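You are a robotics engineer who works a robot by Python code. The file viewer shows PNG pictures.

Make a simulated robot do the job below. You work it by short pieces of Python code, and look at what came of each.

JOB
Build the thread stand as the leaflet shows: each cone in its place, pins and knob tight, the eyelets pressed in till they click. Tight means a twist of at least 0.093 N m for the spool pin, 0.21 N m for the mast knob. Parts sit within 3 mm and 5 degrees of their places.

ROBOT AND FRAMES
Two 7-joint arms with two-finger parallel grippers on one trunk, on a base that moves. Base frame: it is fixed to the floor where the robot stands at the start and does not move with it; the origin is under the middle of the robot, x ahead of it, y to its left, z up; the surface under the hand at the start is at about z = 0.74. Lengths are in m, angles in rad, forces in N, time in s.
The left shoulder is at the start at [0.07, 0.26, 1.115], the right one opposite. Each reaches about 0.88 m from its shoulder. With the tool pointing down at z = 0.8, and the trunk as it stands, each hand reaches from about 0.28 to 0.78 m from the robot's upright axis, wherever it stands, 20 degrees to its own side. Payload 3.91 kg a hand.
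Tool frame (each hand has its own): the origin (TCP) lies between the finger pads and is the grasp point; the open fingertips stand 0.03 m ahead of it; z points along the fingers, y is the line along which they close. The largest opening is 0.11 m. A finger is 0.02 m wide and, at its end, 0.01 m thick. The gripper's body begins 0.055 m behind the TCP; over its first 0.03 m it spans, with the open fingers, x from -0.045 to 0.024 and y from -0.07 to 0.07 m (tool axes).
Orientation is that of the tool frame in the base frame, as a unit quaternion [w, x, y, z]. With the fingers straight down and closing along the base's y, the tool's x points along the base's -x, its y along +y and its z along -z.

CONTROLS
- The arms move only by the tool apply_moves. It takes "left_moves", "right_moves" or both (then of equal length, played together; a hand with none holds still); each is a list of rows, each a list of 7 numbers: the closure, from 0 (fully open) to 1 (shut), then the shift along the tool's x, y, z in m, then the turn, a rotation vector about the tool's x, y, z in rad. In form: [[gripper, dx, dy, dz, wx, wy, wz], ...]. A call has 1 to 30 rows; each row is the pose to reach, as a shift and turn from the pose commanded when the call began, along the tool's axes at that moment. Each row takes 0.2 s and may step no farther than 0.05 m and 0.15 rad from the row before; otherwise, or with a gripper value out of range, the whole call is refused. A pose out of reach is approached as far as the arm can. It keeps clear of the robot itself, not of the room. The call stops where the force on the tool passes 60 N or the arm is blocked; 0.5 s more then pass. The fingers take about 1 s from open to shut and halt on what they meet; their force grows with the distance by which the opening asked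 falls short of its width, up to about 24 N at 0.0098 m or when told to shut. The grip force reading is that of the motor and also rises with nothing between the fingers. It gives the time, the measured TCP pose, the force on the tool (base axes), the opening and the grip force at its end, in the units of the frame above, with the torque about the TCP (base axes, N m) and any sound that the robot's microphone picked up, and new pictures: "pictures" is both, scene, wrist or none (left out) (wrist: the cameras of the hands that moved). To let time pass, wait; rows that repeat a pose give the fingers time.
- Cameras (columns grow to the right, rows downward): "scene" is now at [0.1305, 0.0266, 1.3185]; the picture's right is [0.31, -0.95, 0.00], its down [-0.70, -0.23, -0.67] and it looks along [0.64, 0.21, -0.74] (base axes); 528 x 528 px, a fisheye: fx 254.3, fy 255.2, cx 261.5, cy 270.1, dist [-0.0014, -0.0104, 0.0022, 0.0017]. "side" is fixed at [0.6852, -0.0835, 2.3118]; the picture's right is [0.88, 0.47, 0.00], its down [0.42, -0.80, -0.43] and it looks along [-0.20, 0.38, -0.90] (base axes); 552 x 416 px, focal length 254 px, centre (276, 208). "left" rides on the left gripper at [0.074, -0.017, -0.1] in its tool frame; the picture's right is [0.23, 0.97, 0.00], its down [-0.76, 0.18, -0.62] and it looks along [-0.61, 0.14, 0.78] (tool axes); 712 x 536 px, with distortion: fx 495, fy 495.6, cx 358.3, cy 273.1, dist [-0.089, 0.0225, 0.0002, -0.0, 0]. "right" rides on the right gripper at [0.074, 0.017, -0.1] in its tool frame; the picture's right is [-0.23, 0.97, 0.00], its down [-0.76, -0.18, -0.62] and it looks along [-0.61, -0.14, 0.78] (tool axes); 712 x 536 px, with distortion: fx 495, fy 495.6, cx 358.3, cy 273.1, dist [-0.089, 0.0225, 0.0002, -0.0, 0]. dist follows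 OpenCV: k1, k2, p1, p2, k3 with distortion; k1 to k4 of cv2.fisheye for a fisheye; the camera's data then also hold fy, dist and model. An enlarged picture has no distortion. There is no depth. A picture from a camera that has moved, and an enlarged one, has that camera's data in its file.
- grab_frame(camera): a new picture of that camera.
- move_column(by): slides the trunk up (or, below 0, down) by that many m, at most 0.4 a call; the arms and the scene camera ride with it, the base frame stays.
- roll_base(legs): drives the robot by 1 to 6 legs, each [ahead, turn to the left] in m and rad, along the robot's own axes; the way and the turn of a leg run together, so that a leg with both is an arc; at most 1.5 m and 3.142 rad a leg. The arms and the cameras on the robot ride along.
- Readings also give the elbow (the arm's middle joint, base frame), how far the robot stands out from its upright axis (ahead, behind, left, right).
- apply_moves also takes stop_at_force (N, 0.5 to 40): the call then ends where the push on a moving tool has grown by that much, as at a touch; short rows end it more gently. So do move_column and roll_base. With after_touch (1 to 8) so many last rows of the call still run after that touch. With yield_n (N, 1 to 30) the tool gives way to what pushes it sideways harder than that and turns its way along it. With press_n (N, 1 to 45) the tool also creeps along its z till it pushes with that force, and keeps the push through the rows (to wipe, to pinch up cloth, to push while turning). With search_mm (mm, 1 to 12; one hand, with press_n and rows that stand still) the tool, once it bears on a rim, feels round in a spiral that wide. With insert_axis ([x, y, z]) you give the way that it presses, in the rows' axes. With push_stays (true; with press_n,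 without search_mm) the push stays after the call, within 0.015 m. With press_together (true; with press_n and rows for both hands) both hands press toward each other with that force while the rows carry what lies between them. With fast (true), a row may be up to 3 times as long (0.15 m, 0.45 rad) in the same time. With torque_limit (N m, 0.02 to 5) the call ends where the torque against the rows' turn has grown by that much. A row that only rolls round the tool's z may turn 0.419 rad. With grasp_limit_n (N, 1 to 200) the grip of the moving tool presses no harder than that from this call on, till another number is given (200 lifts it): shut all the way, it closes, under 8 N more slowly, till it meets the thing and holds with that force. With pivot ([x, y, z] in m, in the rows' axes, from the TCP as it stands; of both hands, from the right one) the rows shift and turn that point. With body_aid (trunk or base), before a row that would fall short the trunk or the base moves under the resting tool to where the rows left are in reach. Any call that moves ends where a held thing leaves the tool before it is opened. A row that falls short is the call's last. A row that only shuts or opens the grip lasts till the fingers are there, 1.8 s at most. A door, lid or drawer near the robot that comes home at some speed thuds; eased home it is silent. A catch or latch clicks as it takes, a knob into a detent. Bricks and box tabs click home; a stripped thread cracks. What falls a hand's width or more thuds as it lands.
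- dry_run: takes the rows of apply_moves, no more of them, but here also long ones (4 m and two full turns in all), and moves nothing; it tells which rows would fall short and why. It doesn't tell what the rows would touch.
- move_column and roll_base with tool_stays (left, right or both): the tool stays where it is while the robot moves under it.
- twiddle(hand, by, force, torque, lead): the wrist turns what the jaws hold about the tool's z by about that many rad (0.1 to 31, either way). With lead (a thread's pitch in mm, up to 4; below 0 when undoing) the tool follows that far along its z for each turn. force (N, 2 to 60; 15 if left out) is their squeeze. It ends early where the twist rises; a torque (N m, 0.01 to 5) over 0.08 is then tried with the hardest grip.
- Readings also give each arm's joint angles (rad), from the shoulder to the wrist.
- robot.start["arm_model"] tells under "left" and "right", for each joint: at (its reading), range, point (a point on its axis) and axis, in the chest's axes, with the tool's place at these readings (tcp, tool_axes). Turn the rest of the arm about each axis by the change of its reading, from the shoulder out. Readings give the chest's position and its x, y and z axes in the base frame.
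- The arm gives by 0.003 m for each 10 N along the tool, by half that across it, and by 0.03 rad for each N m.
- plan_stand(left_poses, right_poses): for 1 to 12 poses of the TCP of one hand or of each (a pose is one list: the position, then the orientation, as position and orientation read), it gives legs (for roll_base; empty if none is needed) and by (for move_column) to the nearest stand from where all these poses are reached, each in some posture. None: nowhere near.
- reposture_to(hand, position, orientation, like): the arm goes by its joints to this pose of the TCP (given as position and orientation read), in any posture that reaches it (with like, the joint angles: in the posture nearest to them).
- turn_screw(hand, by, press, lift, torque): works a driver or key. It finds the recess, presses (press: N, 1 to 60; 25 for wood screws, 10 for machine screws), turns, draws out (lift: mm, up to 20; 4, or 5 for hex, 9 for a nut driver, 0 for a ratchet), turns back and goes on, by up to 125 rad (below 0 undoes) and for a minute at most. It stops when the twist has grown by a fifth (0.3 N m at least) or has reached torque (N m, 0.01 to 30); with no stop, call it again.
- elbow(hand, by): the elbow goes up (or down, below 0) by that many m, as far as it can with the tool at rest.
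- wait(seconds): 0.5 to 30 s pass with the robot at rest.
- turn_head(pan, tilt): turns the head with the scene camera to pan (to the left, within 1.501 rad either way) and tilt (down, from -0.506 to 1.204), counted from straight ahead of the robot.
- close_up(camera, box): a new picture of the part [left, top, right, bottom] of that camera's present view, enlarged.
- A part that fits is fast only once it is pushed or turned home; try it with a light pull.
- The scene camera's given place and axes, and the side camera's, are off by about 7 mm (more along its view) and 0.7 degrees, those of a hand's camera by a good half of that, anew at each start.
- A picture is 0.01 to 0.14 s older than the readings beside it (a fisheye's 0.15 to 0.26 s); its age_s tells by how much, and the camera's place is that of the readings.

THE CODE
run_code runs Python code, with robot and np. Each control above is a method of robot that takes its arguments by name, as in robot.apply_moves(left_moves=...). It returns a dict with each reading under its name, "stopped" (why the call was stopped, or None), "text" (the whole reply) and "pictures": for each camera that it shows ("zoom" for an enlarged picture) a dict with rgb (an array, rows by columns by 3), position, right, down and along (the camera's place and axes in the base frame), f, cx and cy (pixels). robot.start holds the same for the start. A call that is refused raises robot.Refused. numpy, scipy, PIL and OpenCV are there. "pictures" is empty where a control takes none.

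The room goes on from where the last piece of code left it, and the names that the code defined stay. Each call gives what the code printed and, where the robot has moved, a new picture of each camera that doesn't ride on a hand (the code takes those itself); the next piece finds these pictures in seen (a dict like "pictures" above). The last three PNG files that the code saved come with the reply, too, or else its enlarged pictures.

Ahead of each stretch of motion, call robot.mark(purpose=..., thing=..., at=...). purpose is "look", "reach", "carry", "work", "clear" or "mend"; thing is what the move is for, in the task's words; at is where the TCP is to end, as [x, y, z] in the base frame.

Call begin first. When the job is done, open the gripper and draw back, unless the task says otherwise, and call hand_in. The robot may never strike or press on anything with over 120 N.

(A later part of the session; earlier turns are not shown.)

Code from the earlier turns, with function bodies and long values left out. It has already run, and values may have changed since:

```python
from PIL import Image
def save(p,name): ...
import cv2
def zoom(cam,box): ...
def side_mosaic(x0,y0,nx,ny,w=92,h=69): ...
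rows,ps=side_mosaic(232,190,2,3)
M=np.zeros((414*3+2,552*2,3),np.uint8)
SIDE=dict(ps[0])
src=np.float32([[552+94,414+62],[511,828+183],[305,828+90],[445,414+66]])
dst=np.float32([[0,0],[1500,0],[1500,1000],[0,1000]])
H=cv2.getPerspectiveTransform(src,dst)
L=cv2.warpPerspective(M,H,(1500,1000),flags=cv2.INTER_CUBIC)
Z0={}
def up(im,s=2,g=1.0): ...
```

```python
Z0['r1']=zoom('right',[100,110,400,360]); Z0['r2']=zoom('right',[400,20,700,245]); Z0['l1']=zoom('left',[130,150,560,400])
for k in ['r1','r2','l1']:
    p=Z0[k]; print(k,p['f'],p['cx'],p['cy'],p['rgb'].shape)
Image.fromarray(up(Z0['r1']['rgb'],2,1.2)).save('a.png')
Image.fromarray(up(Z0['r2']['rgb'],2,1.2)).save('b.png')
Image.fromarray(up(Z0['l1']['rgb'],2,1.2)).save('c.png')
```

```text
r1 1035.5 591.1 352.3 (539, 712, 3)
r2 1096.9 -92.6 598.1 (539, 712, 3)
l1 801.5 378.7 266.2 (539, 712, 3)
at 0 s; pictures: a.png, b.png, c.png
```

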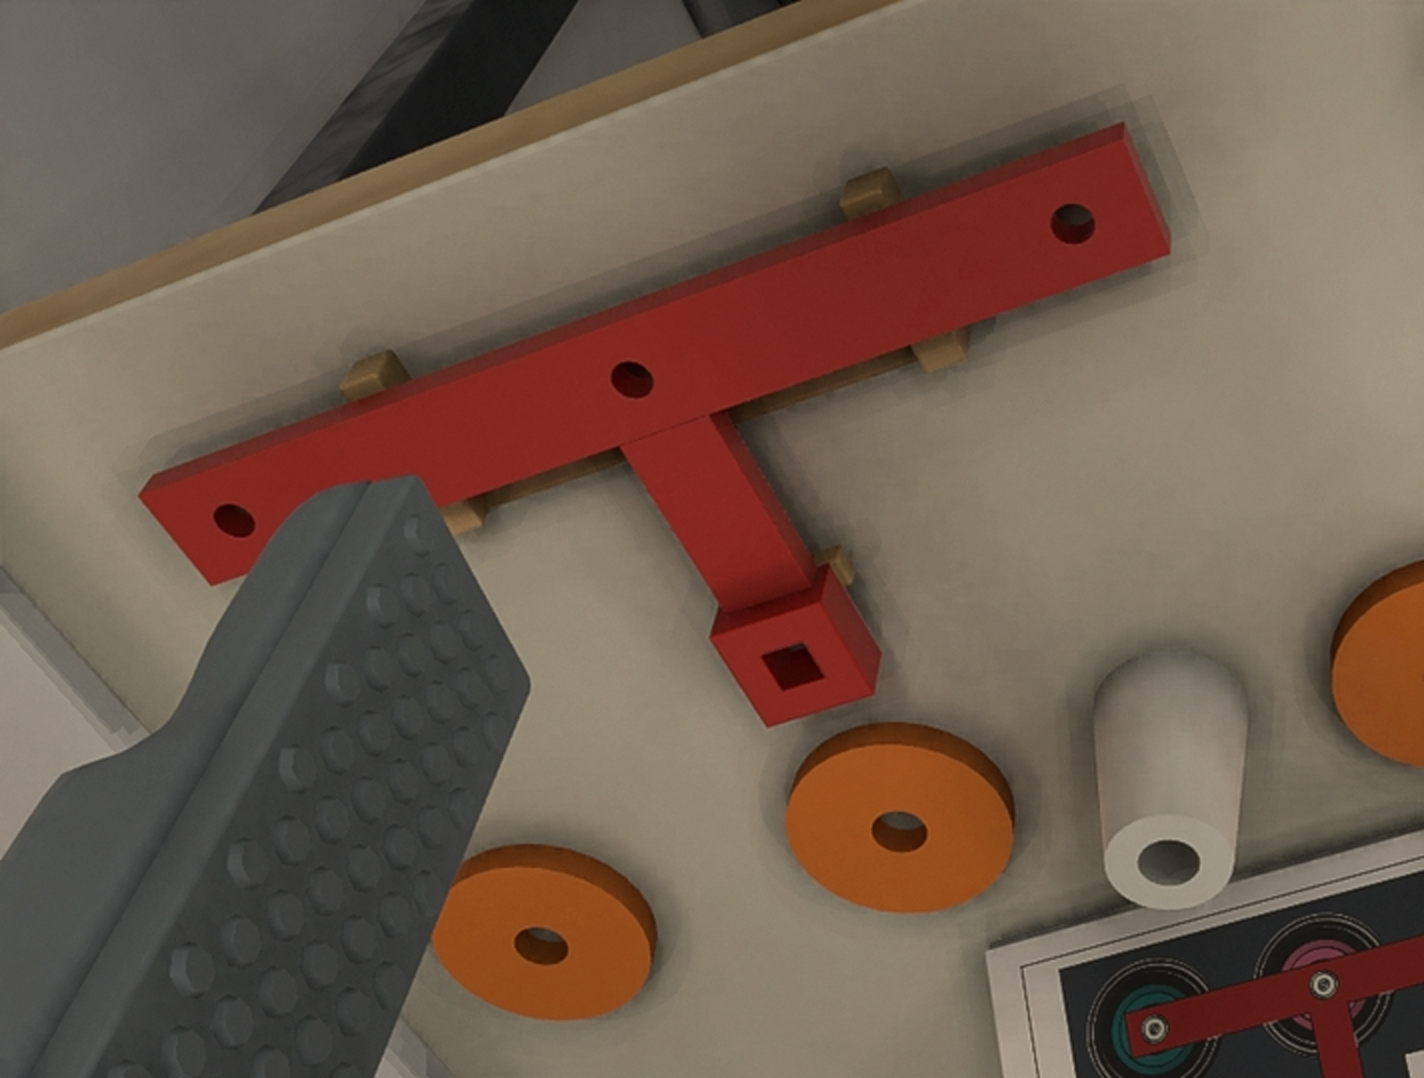

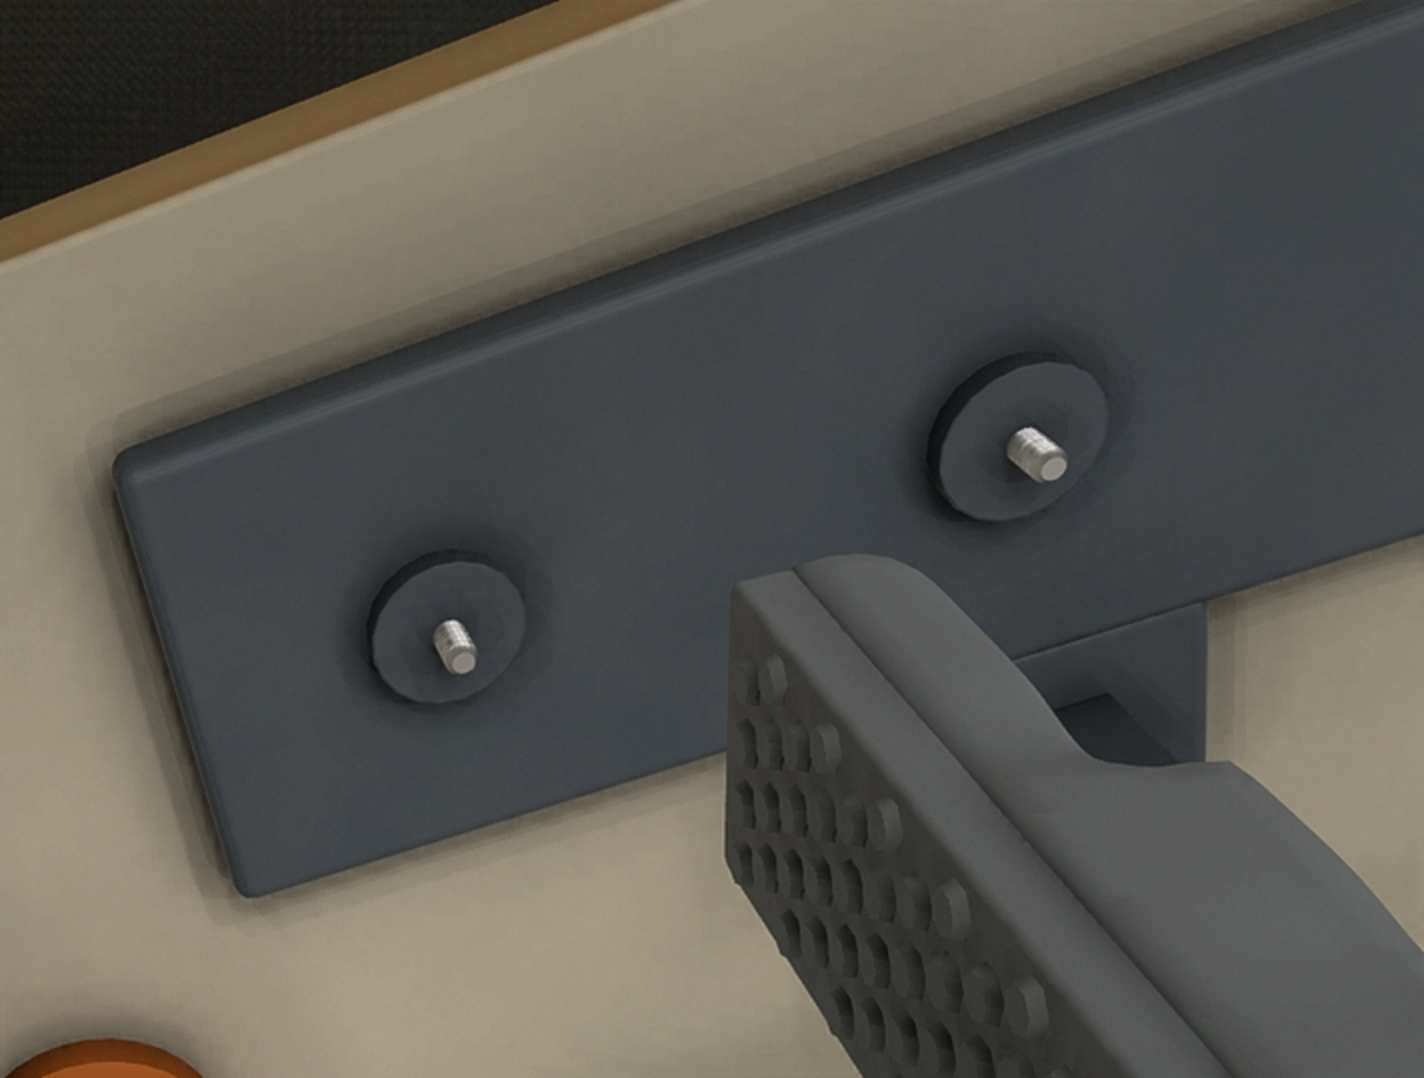

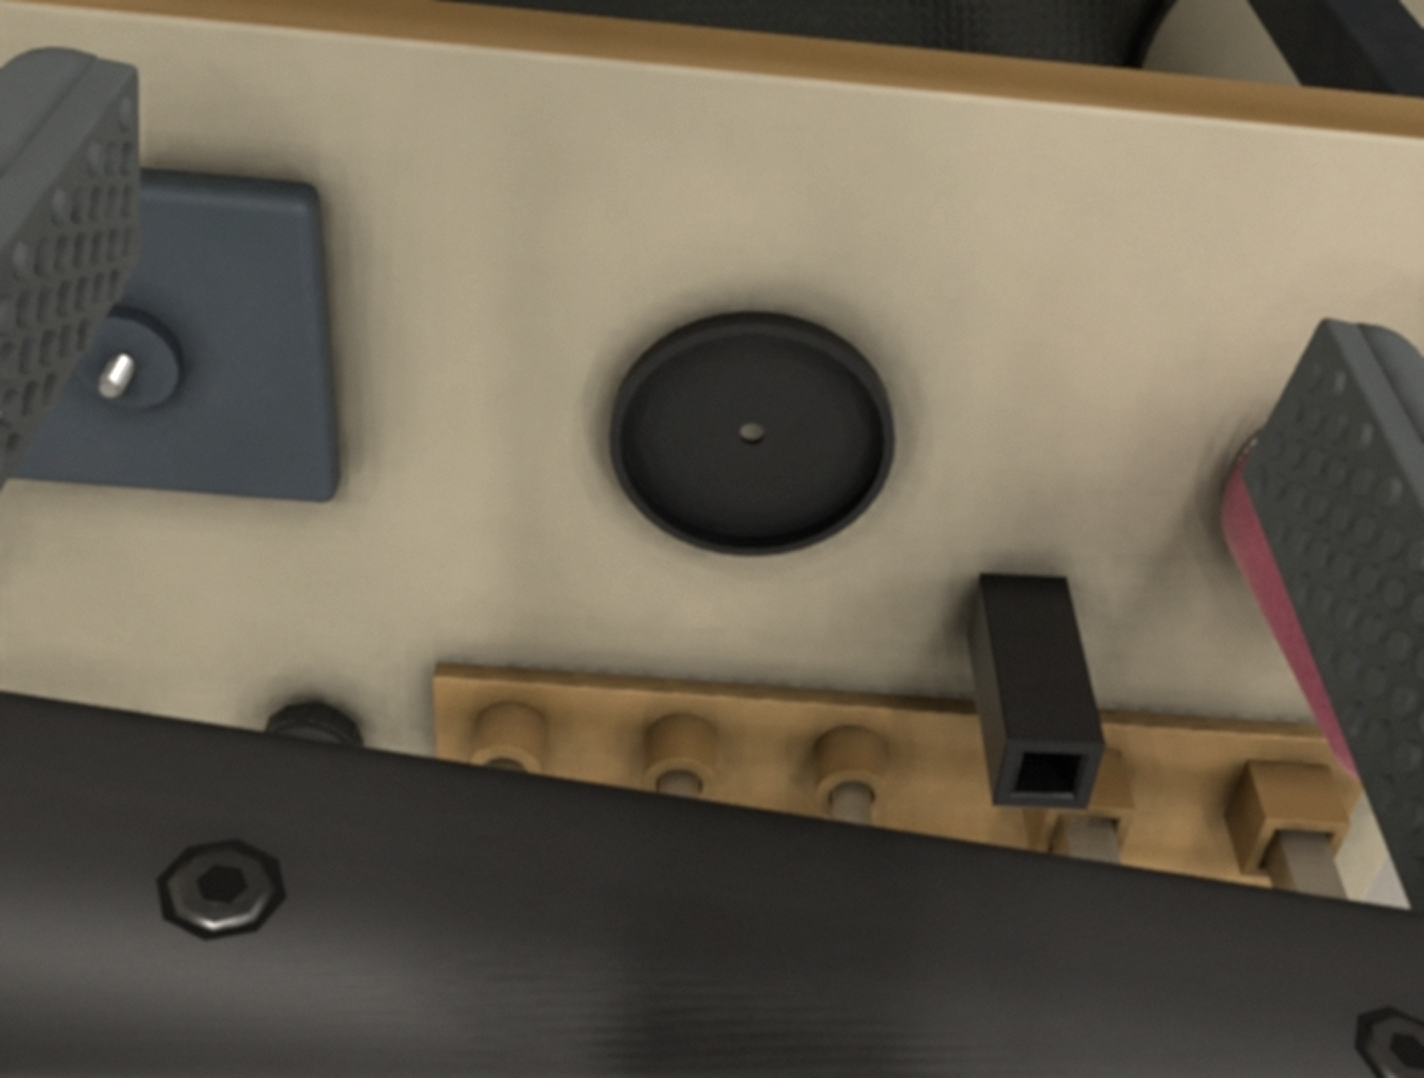

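```python
lib=r'''
import numpy as np, cv2, time
from PIL import Image
from scipy.spatial.transform import Rotation as Rot
from scipy.optimize import least_squares
def q2R(q): return Rot.from_quat([q[1],q[2],q[3],q[0]]).as_matrix()
def R2q(R):
    q=Rot.from_matrix(R).as_quat(); return [float(q[3]),float(q[0]),float(q[1]),float(q[2])]
def rv(w): return Rot.from_rotvec(w).as_matrix()
def camR(p):
    R=np.array([p['right'],p['down'],p['along']]).T
    U,S,Vt=np.linalg.svd(R); return U@Vt
def cpose(p,c=None):
    if c is None: c=CAL[p['cam']]
    R=camR(p); return np.array(p['position'])+R@c[:3], R@rv(c[3:6])
def proj(p,X,c=None):
    o,R=cpose(p,c); Y=(np.asarray(X)-o)@R
    return np.stack([p['cx']+p['f']*Y[...,0]/Y[...,2],p['cy']+p['f']*Y[...,1]/Y[...,2]],-1)
def ray(p,u,v,c=None):
    o,R=cpose(p,c); d=R@np.array([(u-p['cx'])/p['f'],(v-p['cy'])/p['f'],1]); return o,d/np.linalg.norm(d)
def onz(p,u,v,z,c=None):
    o,d=ray(p,u,v,c); return o+d*(z-o[2])/d[2]
def tri(rays):
    A=np.zeros((3,3)); b=np.zeros(3)
    for o,d in rays:
        P=np.eye(3)-np.outer(d,d); A+=P; b+=P@o
    X=np.linalg.solve(A,b)
    return X,[float(np.linalg.norm(np.cross(X-o,d))) for o,d in rays]
def up(im,s=2,g=1.0): return np.clip(cv2.resize(im,None,fx=s,fy=s,interpolation=cv2.INTER_CUBIC).astype(float)*g,0,255).astype(np.uint8)
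def sv(im,name): Image.fromarray(im).save(name)
'''
exec(lib)
np.set_printoptions(precision=4,suppress=True,linewidth=160)
CAL={k:np.zeros(6) for k in ['scene','side','left','right']}
SIDE['cam']='side'
for k,p in Z0.items(): p['cam']={'s':'scene','r':'right','l':'left'}[k[0]]; p['shot']=p['cam']+'0'
SIDE['shot']='side0'
st=robot.start
TP={h:(np.array(st[h+'_position']),q2R(st[h+'_orientation'])) for h in ['left','right']}
def intool(p,u,v,h,axis,val,pose=None):
    o,d=ray(p,u,v); P,R=pose or TP[h]; o=R.T@(o-P); d=R.T@d
    return o+d*(val-o[axis])/d[axis]
for k,u,v,y in [('r1',415,477,-.055),('r1',531,685,-.055),('r2',735,585,.055),('r2',726,858,.055)]:
    print(k,intool(Z0[k],u/2,v/2,'right',1,y))
for k,u,v,y in [('l1',137,66,-.055),('l1',139,262,-.055),('l1',1325,320,.055),('l1',1245,470,.055)]:
    print(k,intool(Z0[k],u/2,v/2,'left',1,y))
for h in ['left','right']:
    p=st['pictures'][h]; P,R=TP[h]; print(h,R.T@(p['position']-P)); print(R.T@camR(p))
Image.fromarray(up(M[330:700,160:400],4,1.4)).save('a.png')
Image.fromarray(up(M[680:1150,30:440],3,1.4)).save('b.png')
```

```text
r1 [ 0.0074 -0.055   0.0258]
r1 [-0.0122 -0.055   0.0261]
r2 [0.0129 0.055  0.0158]
r2 [-0.0049  0.055   0.016 ]
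l1 [ 0.0103 -0.055   0.0254]
l1 [-0.0082 -0.055   0.0254]
l1 [0.005  0.055  0.0357]
l1 [-0.0139  0.055   0.0359]
left [ 0.072  -0.0175 -0.1   ]
[[ 0.2261 -0.761  -0.608 ]
 [ 0.9741  0.1773  0.1403]
 [ 0.001  -0.624   0.7814]]
right [ 0.0723  0.0167 -0.1003]
[[-0.2285 -0.7619 -0.606 ]
 [ 0.9735 -0.1785 -0.1426]
 [ 0.0004 -0.6226  0.7826]]
at 0 s; pictures: a.png, b.png
```

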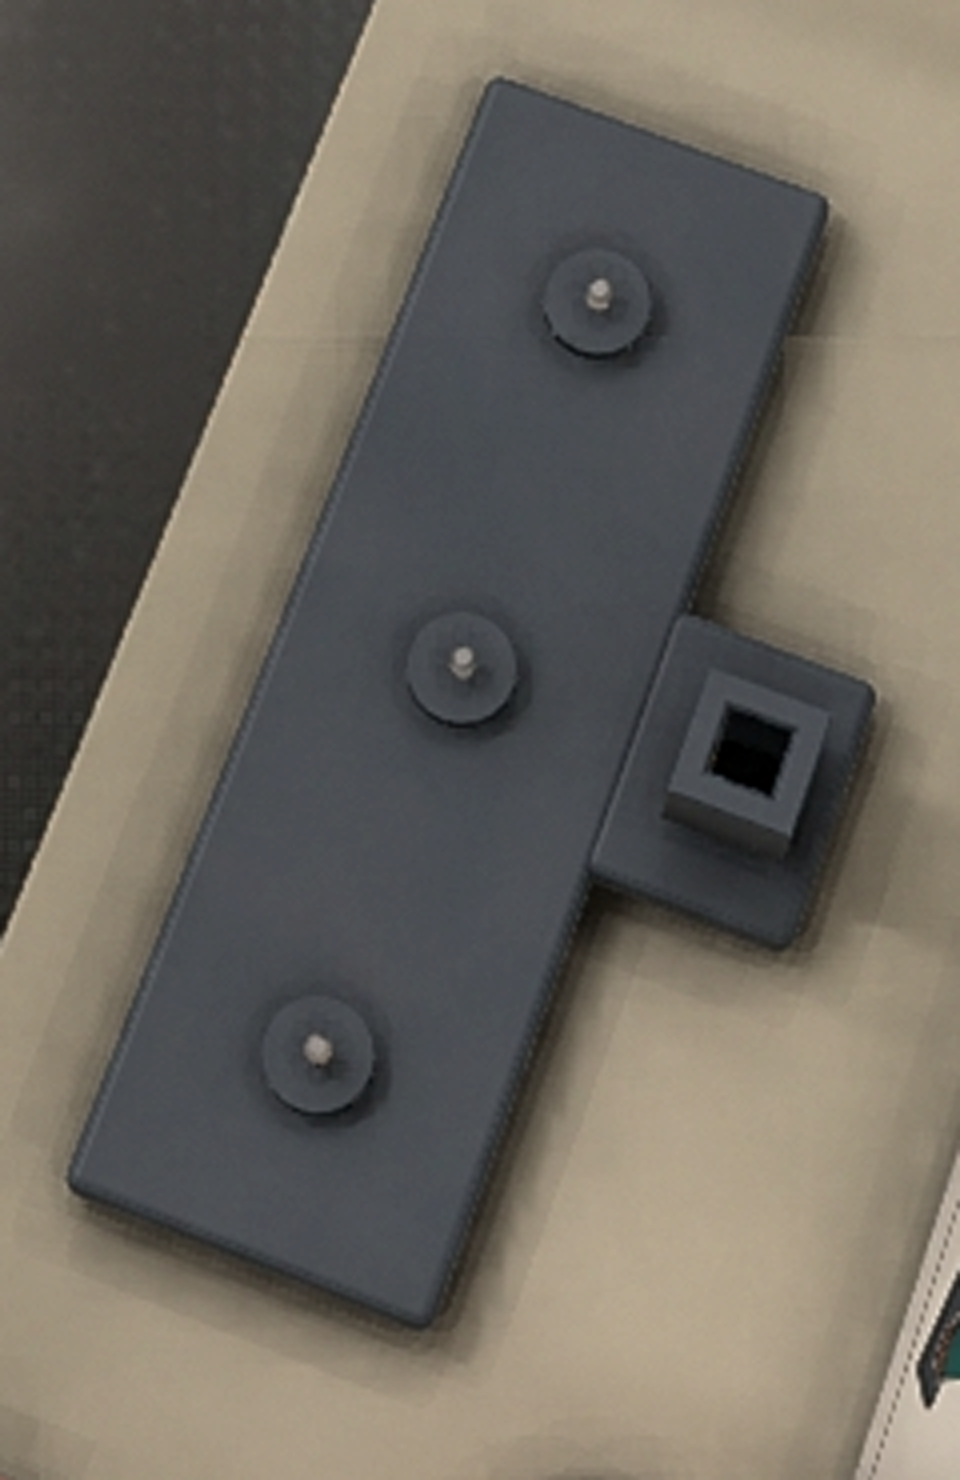

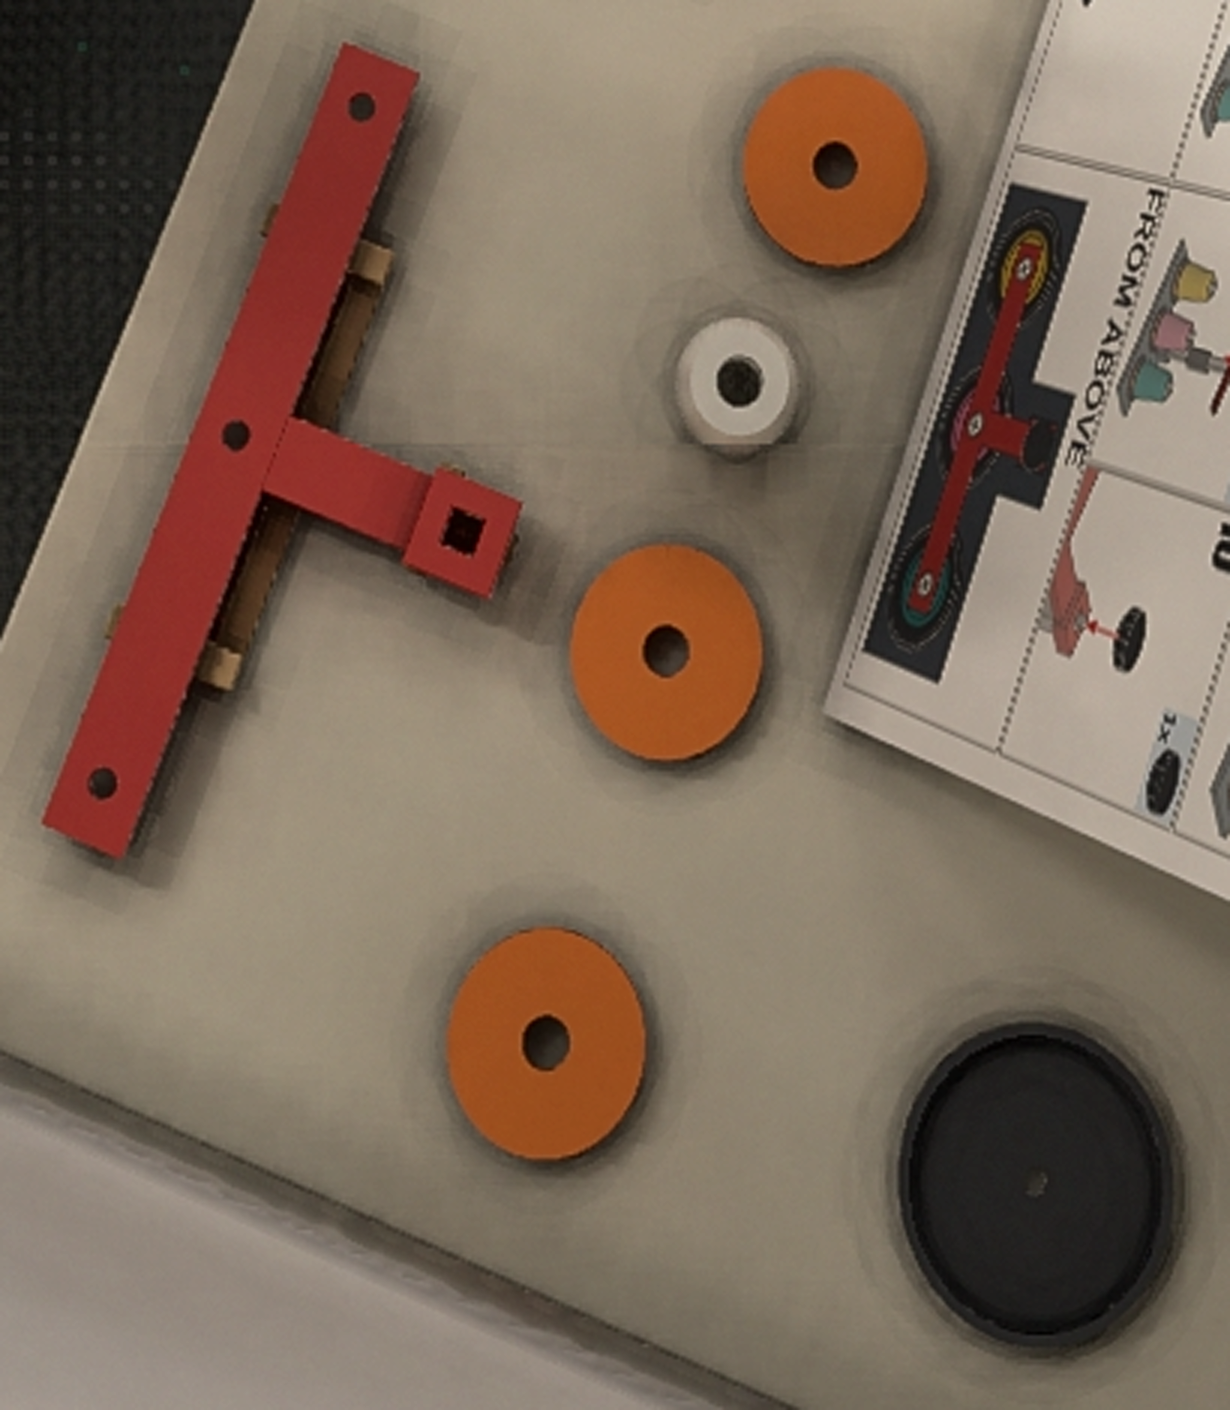

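```python
OBS=[]  # (name, pic, u, v, sigma)
def ob(pic,s,d,off=(0,0),sig=0.7):
    for n,(u,v) in d.items(): OBS.append((n,pic,off[0]+u/s,off[1]+v/s,sig))
ob(SIDE,4,{'studL':(599,289),'studM':(462.5,657),'studR':(317.5,1048),'sk_fl':(712,673),'sk_bl':(831,714),'sk_br':(793,838),'sk_fr':(668,792)},(160,330))
ob(SIDE,3,{'armL':(361.5,106.5),'armM':(235.5,435),'armR':(102,783),'hub':(464,532),'pad1':(835.5,165),'pad2':(666,651),'pad3':(546,1043),'holdR':(739.5,381),'dishC':(1036,1184),
 'lfY':(1024,269),'lfP':(976,425),'lfT':(926,584)},(30,680))
ob(SIDE,2.5,{'dishA':(119.5,539.5),'dishB':(786,462.5),'pin3':(443,468),'pin2':(404,587),'pin1':(364.5,709),'coneP':(266,103),'coneY':(814,592),'coneT':(741,759),'hold1':(503,959),'mastLo':(529,263),'sleeve':(330,350),'mastUp':(568,135),'tabFL':(78,4),
  'rackFR':(277,809),'rackBR':(482,881),'eye3':(551.5,500),'eye2':(516.5,615),'eye1':(480,732),'knob':(325,918),'lfTL':(793,1040)},(330,60))
ob(Z0['s1'],2,{'dishA':(832,937),'dishB':(810,465),'pin3':(802,511),'pin2':(946,530),'coneY':(981,243),'mastLo':(562,345),'sleeve':(623,650),'mastUp':(395,356),'tabFL':(12,1050)})
ob(Z0['s2'],2,{'dishA':(118,1038),'dishB':(91,459),'pin3':(81,514),'pin2':(258,539),'pin1':(437,564),'coneY':(300,185),'coneT':(516,229),'hold1':(758,532),'hold2':(848,417),'rackFR':(546,838),'rackBR':(638,660),'knob':(700,767)})
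ob(Z0['s3'],2,{'studL':(313,517),'studM':(709,580),'sk_fl':(702,349),'sk_bl':(731,266),'sk_br':(851,282),'sk_fr':(827,367),'rackFR':(216,232),'rackBR':(316,38),'knob':(381,153)})
ob(Z0['s4'],2,{'studR':(330,583),'pad1':(739,396),'armL':(882,840),'lfY':(799,171),'lfP':(970,195)})
ob(Z0['s5'],2,{'armL':(106,786),'armM':(493,851),'armR':(895,918),'hub':(478,613),'pad2':(468,482),'pad3':(839,529),'holdR':(250,351),'dishC':(701,214),'lfY':(35,214),'lfP':(181,234),'lfT':(331,254)})
ob(Z0['r1'],2,{'armL':(1072.5,223),'armM':(632,380),'armR':(234.5,520),'hub':(793,666),'pad2':(899.5,831.5),'pad3':(540.5,945.5),'holdR':(1169,862),'lfT':(1154,1028),'lfP':(1323,984)})
ob(Z0['r2'],2,{'studR':(461.5,661),'studM':(1051,469)})
ob(Z0['l1'],2,{'studL':(110,387),'dishA':(752,431),'sleeve':(1047,772),'rackFR':(435,675)})
TOOLOBS=[] # (cam, pic, pose, u,v, sx, sy, width)
for k,u,v,sx,sy in [('r1',415,477,1,-1),('r1',531,685,-1,-1),('r2',735,585,1,1),('r2',726,858,-1,1)]: TOOLOBS.append((Z0[k],TP['right'],u/2,v/2,sx,sy,0.11))
for k,u,v,sx,sy in [('l1',137,66,1,-1),('l1',139,262,-1,-1),('l1',1325,320,1,1),('l1',1245,470,-1,1)]: TOOLOBS.append((Z0[k],TP['left'],u/2,v/2,sx,sy,0.11))
CAMS=['scene','side','left','right']
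PRI={'scene':[.006,.006,.012,.01,.01,.01],'side':[.006,.006,.012,.01,.01,.01],'left':[.003,.003,.006,.006,.006,.006],'right':[.003,.003,.006,.006,.006,.006]}
PT={}
EQZ=[['studL','studM','studR'],['armL','armM','armR'],['pad1','pad2','pad3'],['dishA','dishB','dishC'],['pin1','pin2','pin3'],['coneY','coneT','coneP'],['hold1','hold2','holdR'],['sk_fl','sk_bl','sk_br','sk_fr'],['rackFR','rackBR']]
def BA(verbose=True):
    names=sorted({o[0] for o in OBS})
    X0={}
    for n in names:
        rs=[ray(o[1],o[2],o[3]) for o in OBS if o[0]==n]
        if len({o[1]['shot'] for o in OBS if o[0]==n})>1: X0[n]=tri(rs)[0]
        elif any(n in g for g in EQZ):
            o,d=rs[0]; X0[n]=o+d*(0.8-o[2])/d[2]
    names=list(X0)
    idx={n:i for i,n in enumerate(names)}
    obs=[o for o in OBS if o[0] in idx]
    def unpack(x): return {c:x[6*i:6*i+6] for i,c in enumerate(CAMS)},x[24:26],x[26:].reshape(-1,3)
    def f(x):
        C,ft,X=unpack(x); r=[]
        for n,p,u,v,s in obs: r+=list((proj(p,X[idx[n]],C[p['cam']])-[u,v])/s)
        for p,(P,R),u,v,sx,sy,w in TOOLOBS:
            r+=list((proj(p,P+R@[sx*ft[0],sy*w/2,ft[1]],C[p['cam']])-[u,v])/2.0)
        r+=[(ft[0]-.0097)/.0005,(ft[1]-.0297)/.002]
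        for c in CAMS: r+=list(C[c]/PRI[c])
        for g in EQZ:
            for a in g[1:]: r.append((X[idx[a]][2]-X[idx[g[0]]][2])/.0003)
        return np.array(r)
    x0=np.r_[np.concatenate([CAL[c] for c in CAMS]),.0097,.0297,np.array([X0[n] for n in names]).ravel()]
    s=least_squares(f,x0,x_scale=1e-3,loss='soft_l1',f_scale=2)
    C,ft,X=unpack(s.x)
    for c in CAMS: CAL[c]=C[c].copy()
    for n in names: PT[n]=X[idx[n]].copy()
    if verbose:
        print('cost',s.cost,'ft',ft)
        for c in CAMS: print(c,CAL[c])
        r=s.fun
        for i,o in enumerate(obs):
            if np.hypot(*r[2*i:2*i+2])>2: print('res',o[0],o[1]['shot'],r[2*i:2*i+2]*o[4])
        print(r[2*len(obs):2*len(obs)+2*len(TOOLOBS)]*2)
BA()
for n,X in PT.items(): print(n,X)
```

```text
cost 16.502727961600094 ft [0.0094 0.0282]
scene [-0.0015  0.0025  0.0092  0.011   0.0145 -0.0133]
side [ 0.005   0.0011  0.007   0.0042  0.0071 -0.0075]
left [ 0.0026 -0.0004 -0.0045 -0.0083 -0.0011  0.0017]
right [-0.0013 -0.0029  0.005   0.0025 -0.0047  0.0008]
[ 0.3086 -0.619  -0.5751 -0.4834 -0.5474 -0.2664  0.8911  1.3734 -0.0406  1.5211  0.3579 -1.6518  0.1749 -1.2649 -0.4574  0.8692]
armL [ 0.5543 -0.0235  0.7603]
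armM [ 0.5671 -0.1227  0.7603]
armR [ 0.5797 -0.2219  0.7603]
coneP [0.528  0.6441 0.854 ]
coneT [0.8147 0.4723 0.854 ]
coneY [0.8148 0.5503 0.854 ]
dishA [0.5488 0.4789 0.7412]
dishB [0.7914 0.6492 0.7412]
dishC [ 0.8716 -0.1841  0.7412]
hold1 [0.7669 0.3733 0.7938]
hold2 [0.8353 0.3717 0.7938]
holdR [ 0.6962 -0.0379  0.7938]
hub [ 0.6418 -0.1132  0.7669]
knob [0.6976 0.3656 0.7548]
lfP [ 0.7653 -0.0143  0.7725]
lfT [ 0.7713 -0.0603  0.7727]
lfY [0.759  0.0314 0.7728]
mastLo [0.6572 0.6129 0.8857]
mastUp [0.6479 0.6814 0.8723]
pad1 [0.694  0.0322 0.748 ]
pad2 [ 0.7113 -0.1129  0.748 ]
pad3 [ 0.7283 -0.2195  0.748 ]
pin1 [0.6754 0.4283 0.8317]
pin2 [0.6686 0.4827 0.8317]
pin3 [0.6616 0.5373 0.8317]
rackBR [0.749  0.4131 0.7453]
rackFR [0.661  0.4011 0.7452]
sk_bl [0.6512 0.24   0.7903]
sk_br [0.656  0.2088 0.7902]
sk_fl [0.6203 0.2359 0.7902]
sk_fr [0.6244 0.2042 0.7903]
sleeve [0.5965 0.5738 0.8079]
studL [0.5506 0.3122 0.7723]
studM [0.5634 0.2131 0.7723]
studR [0.576  0.1137 0.7723]
tabFL [0.4162 0.7066 0.7394]
at 0 s; pictures: none, as the robot has not moved
```

```python
U=PT['studL']-PT['studR']; th0=np.arctan2(-U[0],U[1]); print(np.degrees(th0))
def Rz(a): return rv([0,0,a])
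O=PT['studM'].copy(); O[2]=0
def T(X): return Rz(th0).T@(np.asarray(X)-O)
def W(u,v,z): return O+Rz(th0)@np.array([u,v,z])
for n,X in PT.items(): print(n,T(X))
zt=0.7394
for n,(u,v) in {'tabBL':(729,186),'tabBR':(459,1222),'lfBL':(444,481),'lfBR':(305,918)}.items(): print(n,T(onz(SIDE,u,v,zt)))
for n,(u,v) in {'e3':(551.5,500),'e2':(516.5,615),'e1':(480,732)}.items(): print(n,T(onz(SIDE,330+u/2.5,60+v/2.5,0.768)))
Z0['s6']=zoom('scene',[225,140,313,228]); Z0['s6']['cam']='scene'
Z0['s7']=zoom('scene',[300,200,528,428]); Z0['s7']['cam']='scene'
Z0['d1']=zoom('side',[90,190,330,400]); Z0['d1']['cam']='side'
sv(up(Z0['s6']['rgb'],2,1.3),'a.png'); sv(up(Z0['s7']['rgb'],2,1.3),'b.png'); sv(up(Z0['d1']['rgb'],2.5,1.5),'c.png')
```

```text
7.298910713477941
armL [-0.0391 -0.2335  0.7603]
armM [-0.039  -0.3335  0.7603]
armR [-0.0391 -0.4335  0.7603]
coneP [0.0196 0.432  0.854 ]
coneT [0.2821 0.2252 0.854 ]
coneY [0.2921 0.3025 0.854 ]
dishA [0.0193 0.2656 0.7412]
dishB [0.2815 0.4036 0.7412]
dishC [ 0.2552 -0.4331  0.7412]
hold1 [0.2222 0.133  0.7938]
hold2 [0.2898 0.1228 0.7938]
holdR [ 0.0998 -0.2659  0.7938]
hub [ 0.0363 -0.3336  0.7669]
knob [0.1524 0.1343 0.7548]
lfP [ 0.1714 -0.2512  0.7725]
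lfT [ 0.1714 -0.2976  0.7727]
lfY [ 0.1709 -0.205   0.7728]
mastLo [0.1438 0.3847 0.8857]
mastUp [0.1432 0.4538 0.8723]
pad1 [ 0.1066 -0.196   0.748 ]
pad2 [ 0.1052 -0.3421  0.748 ]
pad3 [ 0.1086 -0.45    0.748 ]
pin1 [0.1384 0.1992 0.8317]
pin2 [0.1385 0.2541 0.8317]
pin3 [0.1386 0.3091 0.8317]
rackBR [0.2095 0.1748 0.7453]
rackFR [0.1207 0.1741 0.7452]
sk_bl [0.0904 0.0155 0.7903]
sk_br [ 0.0912 -0.0161  0.7902]
sk_fl [0.0593 0.0154 0.7902]
sk_fr [ 0.0594 -0.0165  0.7903]
sleeve [0.0786 0.3536 0.8079]
studL [-0.0002  0.1     0.7723]
studM [0.     0.     0.7723]
studR [-0.0002 -0.1001  0.7723]
tabFL [-0.0833  0.5082  0.7394]
tabBL [0.353  0.5067 0.7394]
tabBR [ 0.3557 -0.5086  0.7394]
lfBL [0.1544 0.0802 0.7394]
lfBR [ 0.1564 -0.3413  0.7394]
e3 [0.1884 0.3386 0.768 ]
e2 [0.1888 0.2835 0.768 ]
e1 [0.1888 0.2289 0.768 ]
at 0 s; pictures: a.png, b.png, c.png
```

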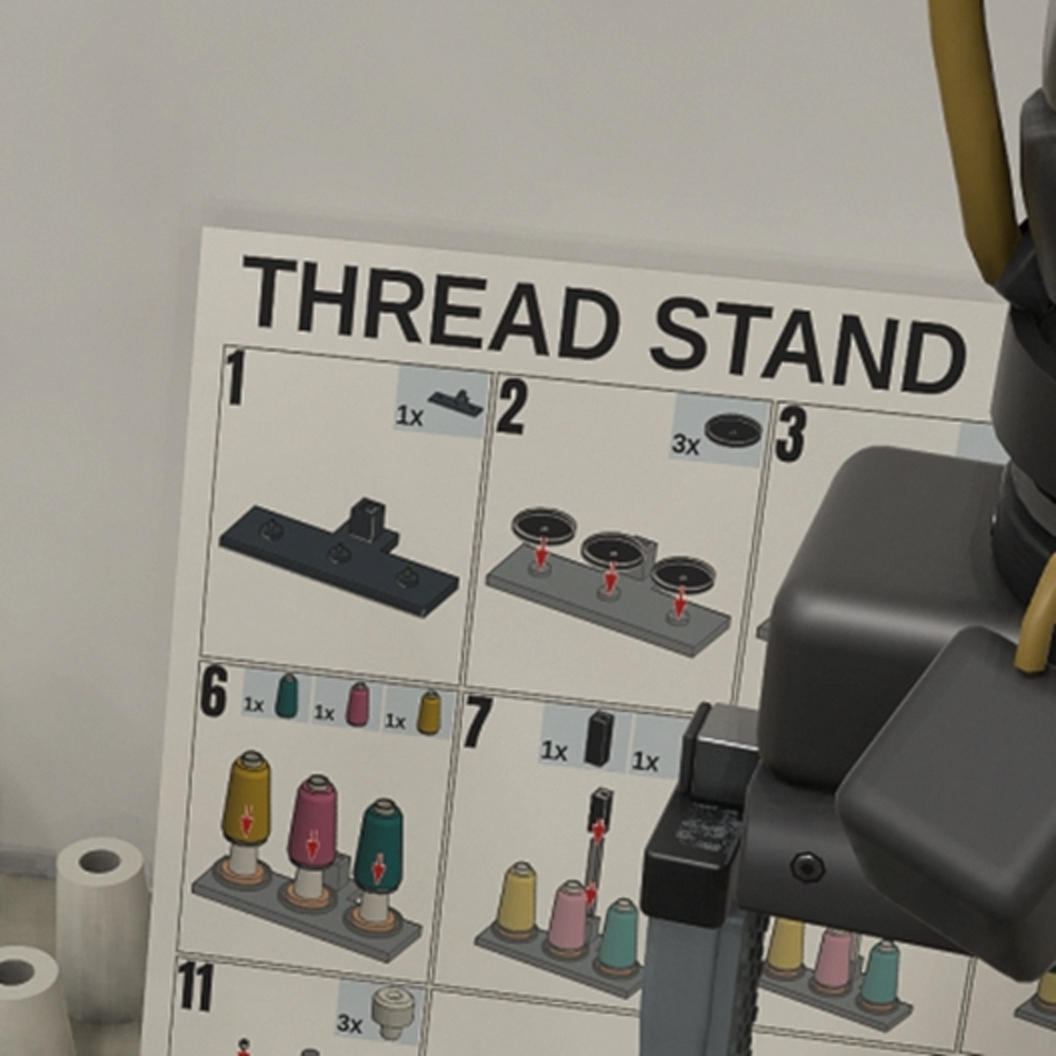

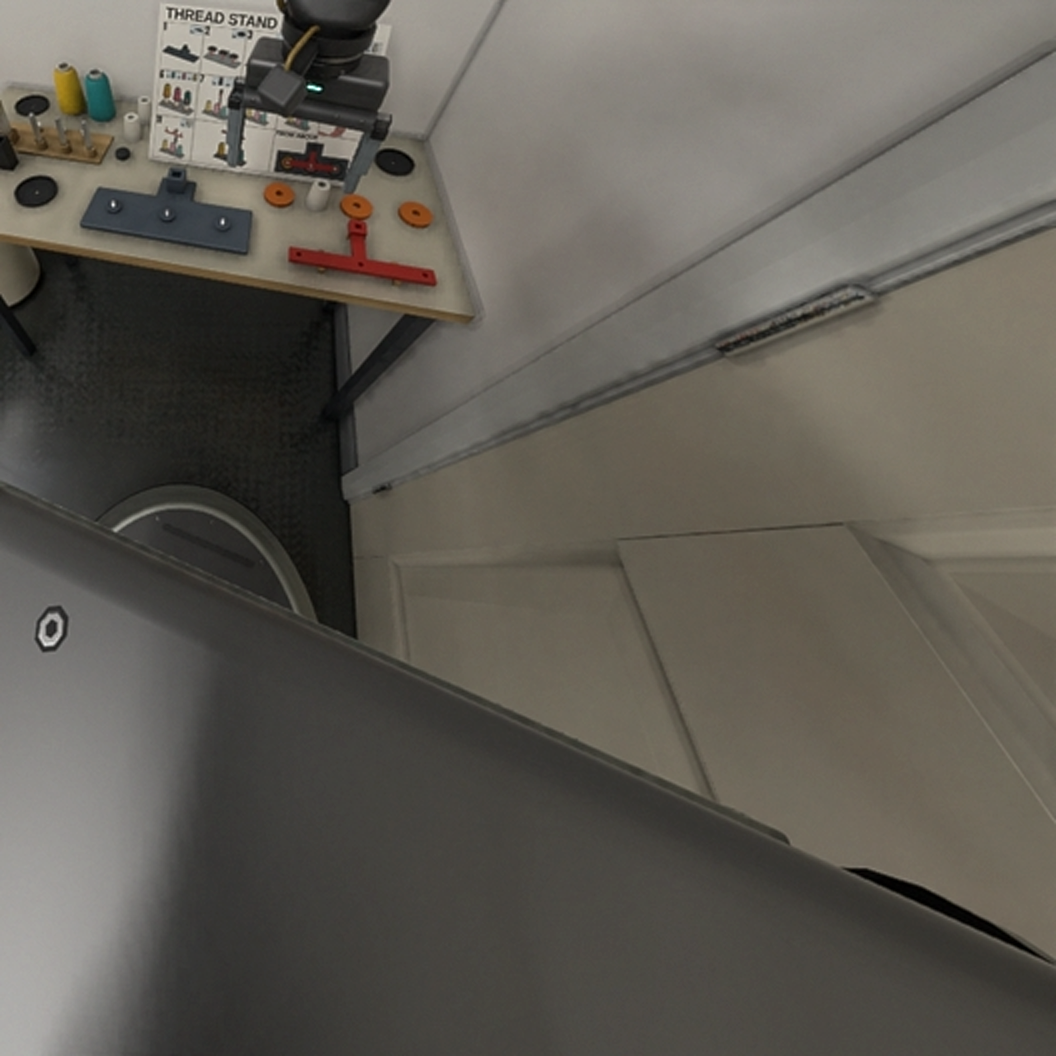

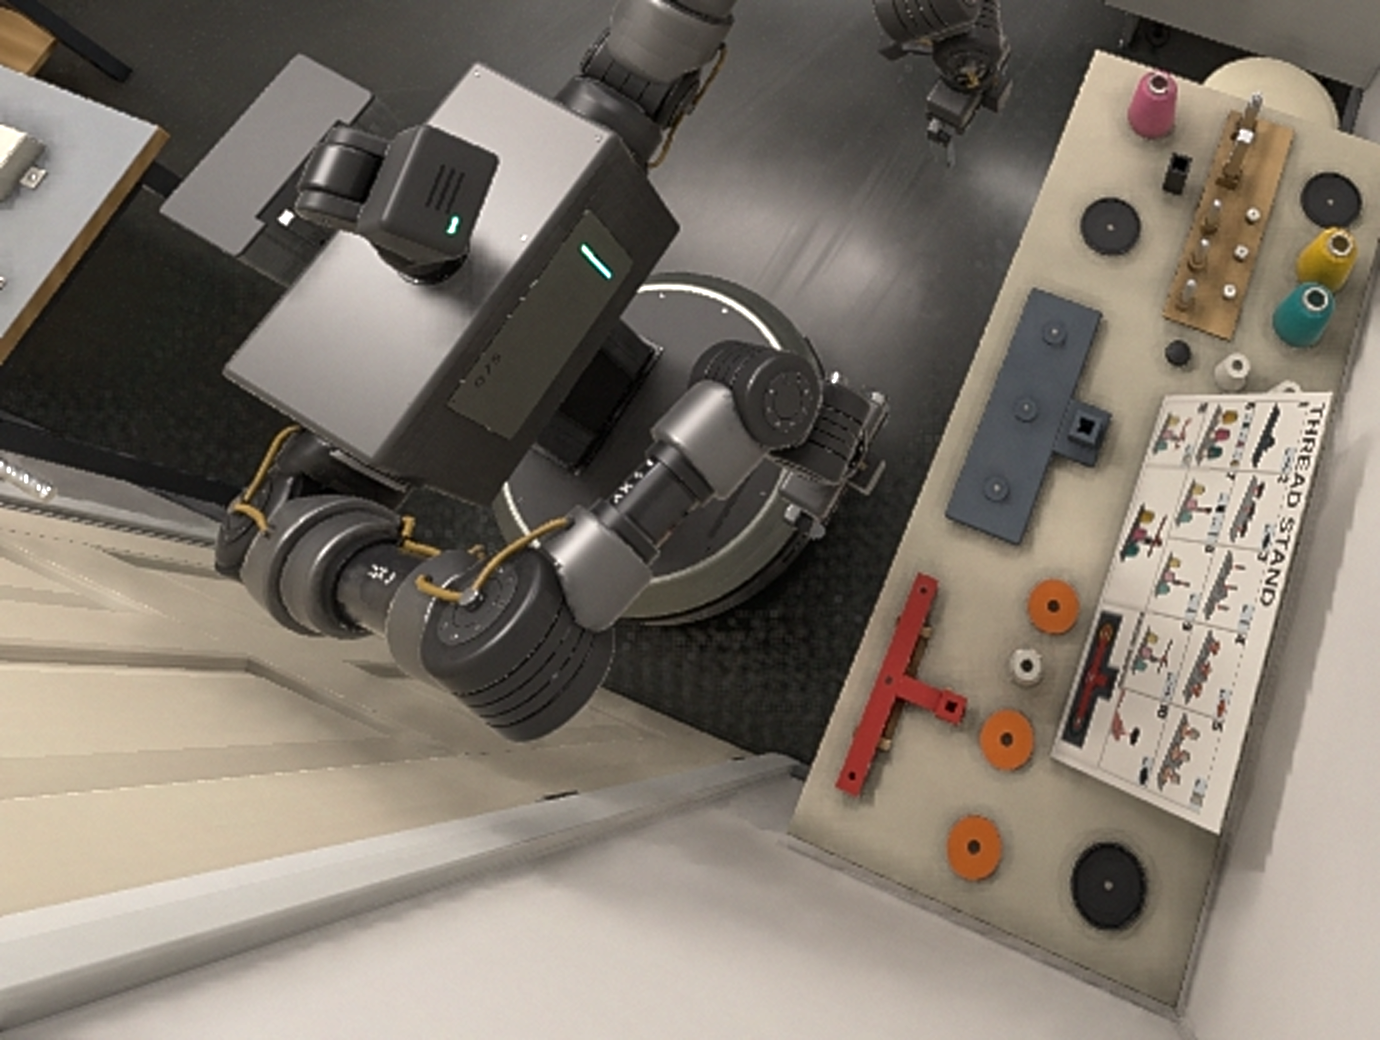

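```python
X,e=tri([ray(Z0['s6'],203/2,228/2),ray(SIDE,330+793/2.5,60+1040/2.5)]); print('leaf TL',T(X),e); zl=X[2]
print('leaf TR',T(onz(SIDE,511,1011,zl)))
for u,v in [(600,688),(700,730),(760,755),(797,755),(805,770)]: print('floor',T(onz(Z0['d1'],u/2.5,v/2.5,0)))
for u,v in [(356,635),(350,505),(343,495),(342,476),(335,330)]: print('floor s7',T(onz(Z0['s7'],u/2,v/2,0)))
# wall corner: vertical plane through scene cam and through side cam
def hline(p,u,v):
    o,d=ray(p,u,v); return o[:2],d[:2]/np.linalg.norm(d[:2])
def cross2(a,b):
    t=np.linalg.solve(np.c_[a[1],-b[1]],b[0]-a[0]); return a[0]+a[1]*t[0]
c=cross2(hline(Z0['s7'],470/2,62/2),hline(Z0['d1'],1188/2.5,1035/2.5)); print('corner',T([c[0],c[1],0]))
for (u,v) in [(680,228),(495,502)]:
    for z in [1.0,1.1]: print('chest',onz(Z0['d1'],u/2.5,v/2.5,z))
print('robot',T([0,0,0]))
AM=robot.start['arm_model']
def FK(h,q,full=False):
    m=AM[h]; R=np.eye(3); t=np.zeros(3); pts=[]; axs=[]
    for i in range(7):
        a=np.array(m['axis'][i]); a=a/np.linalg.norm(a); p=np.array(m['point'][i])
        pts.append(R@p+t); axs.append(R@a)
        Ri=rv(a*(q[i]-m['at'][i])); ti=p-Ri@p
        t=R@ti+t; R=R@Ri
    P=R@np.array(m['tcp'])+t; Rt=R@np.array(m['tool_axes']).T
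    return (P,Rt,np.array(pts),np.array(axs)) if full else (P,Rt)
def Rdown(yaw): # yaw 0: tool x = -u ; relative to table frame
    return Rz(th0+yaw)@np.diag([-1.,1,-1])
def IK(h,P,R,q0,iters=100):
    q=np.array(q0,float); rg=np.array(AM[h]['range']); lo=rg[:,0]+.03; hi=rg[:,1]-.03
    q=np.clip(q,lo+1e-4,hi-1e-4)
    def f(x):
        p,r=FK(h,x); return np.r_[(p-P)*100,Rot.from_matrix(r@R.T).as_rotvec()*30,(x-q)*0.05]
    s=least_squares(f,q,bounds=(lo,hi),max_nfev=iters)
    return s.x,np.linalg.norm(s.fun[:3])/100,np.linalg.norm(s.fun[3:6])/30
import itertools
def chest(su,sv_,hd,z): return W(su,sv_,z),Rz(th0+hd)
def trial(h,stand,u,v,z,yaw,q0):
    C,RC=chest(*stand); q,e,ea=IK(h,RC.T@(W(u,v,z)-C),RC.T@Rdown(yaw),q0)
    el=T(C+RC@FK(h,q,True)[2][3]); return q,e,ea,el
stand=(-0.36,0.0,0,1.114)
for h,lst in {'left':[(0,0,.79),(0,.1,.79),(0,-.1,.79),(.0193,.2656,.77),(.2815,.4036,.77),(.29,.3,.85),(.29,.12,.8),(.14,.45,.86),(.02,.43,.85),(.075,0,1.05),(0,-.1,1.05),(0,.1,1.05)],'right':[(.255,-.433,.77),(.109,-.45,.77),(.107,-.196,.77),(0,-.1,.79),(0,0,.85),(0,.1,.85),(.036,-.333,.78),(.075,0,1.03)]}.items():
    for t in lst:
        q,e,ea,el=trial(h,stand,*t,0,AM[h]['at']); print(h,t,q.round(2),round(e,4),round(ea,3),el.round(2))
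```

```text
leaf TL [0.304  0.0803 1.0034] [0.0003866794322135673, 0.00038667943221346013]
leaf TR [ 0.308  -0.3387  1.0034]
floor [-0.5418 -0.5257  0.    ]
floor [-0.3595 -0.523   0.    ]
floor [-0.2523 -0.5212  0.    ]
floor [-0.1963 -0.5001  0.    ]
floor [-0.1752 -0.515   0.    ]
floor s7 [-0.4845 -0.5231  0.    ]
floor s7 [-0.2496 -0.5258  0.    ]
floor s7 [-0.2314 -0.5089  0.    ]
floor s7 [-0.189  -0.5086  0.    ]
floor s7 [ 0.2332 -0.5081  0.    ]
corner [ 0.3763 -0.5296  0.    ]
chest [0.1576 0.163  1.    ]
chest [0.1983 0.1444 1.1   ]
chest [ 0.1602 -0.1609  1.    ]
chest [ 0.2007 -0.1546  1.1   ]
robot [-0.5859 -0.1398  0.    ]
left (0, 0, 0.79) [-1.12  2.54  0.79  2.37 -0.56 -0.08  2.97] 0.1768 0.426 [0.01 0.46 1.23]
left (0, 0.1, 0.79) [-1.12  2.54  0.71  2.37 -0.61 -0.11  2.97] 0.1118 0.305 [0.01 0.46 1.23]
left (0, -0.1, 0.79) [-1.12  2.54  0.85  2.38 -0.5  -0.07  2.97] 0.2478 0.535 [0.01 0.46 1.24]
left (0.0193, 0.2656, 0.77) [-1.12  2.54  0.52  2.31 -0.68 -0.18  2.97] 0.0295 0.066 [0.01 0.46 1.23]
left (0.2815, 0.4036, 0.77) [-1.12  2.54  0.4   1.51 -0.56  0.35  2.49] 0.0693 0.127 [0.01 0.47 1.23]
left (0.29, 0.3, 0.85) [-1.12  2.54  0.77  1.57 -0.88  0.32  2.54] 0.0638 0.154 [0.01 0.46 1.23]
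left (0.29, 0.12, 0.8) [-1.12  2.54  0.84  1.85 -0.72  0.16  2.8 ] 0.161 0.32 [0.01 0.46 1.24]
left (0.14, 0.45, 0.86) [-0.92  2.37  0.41  1.78 -0.83  0.32  2.43] 0.0 0.0 [-0.05  0.51  1.26]
left (0.02, 0.43, 0.85) [-0.76  2.18  0.35  2.23 -0.92  0.05  2.58] 0.0 0.0 [-0.11  0.56  1.26]
left (0.075, 0, 1.05) [-1.12  2.54  1.59  2.04 -1.29  0.49  2.97] 0.1425 0.373 [0.01 0.45 1.26]
left (0, -0.1, 1.05) [-1.12  2.54  1.57  2.13 -1.11  0.49  2.97] 0.2156 0.55 [0.01 0.45 1.26]
left (0, 0.1, 1.05) [-1.    2.54  1.56  2.11 -1.44  0.66  2.97] 0.099 0.253 [-0.01  0.45  1.29]
right (0.255, -0.433, 0.77) [ 1.92  0.42 -2.54  1.87 -0.94 -0.16 -2.97] 0.1311 0.525 [ 0.05 -0.4   1.21]
right (0.109, -0.45, 0.77) [ 1.93  0.6  -2.54  2.27 -1.08 -0.38 -2.97] 0.1006 0.392 [ 0.02 -0.46  1.2 ]
right (0.107, -0.196, 0.77) [ 1.95  0.17 -2.54  2.03 -0.67 -0.02 -2.97] 0.0207 0.087 [ 0.07 -0.31  1.23]
right (0, -0.1, 0.79) [ 1.74  0.15 -2.05  2.24 -1.1  -0.14 -2.69] 0.0 0.0 [ 0.09 -0.29  1.16]
right (0, 0, 0.85) [ 1.87 -0.08 -1.91  2.09 -1.11  0.09 -2.58] 0.0 0.0 [ 0.07 -0.2   1.22]
right (0, 0.1, 0.85) [ 1.87 -0.32 -1.88  1.77 -1.12  0.2  -2.62] 0.0 0.0 [ 0.05 -0.11  1.21]
right (0.036, -0.333, 0.78) [ 1.62  0.76 -1.93  2.42 -1.44 -0.29 -2.97] 0.0436 0.15 [ 0.   -0.5   1.12]
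right (0.075, 0, 1.03) [ 2.2   0.02 -1.77  1.79 -1.24  0.57 -2.91] 0.0 0.0 [ 0.02 -0.24  1.33]
at 0 s; pictures: none, as the robot has not moved
```

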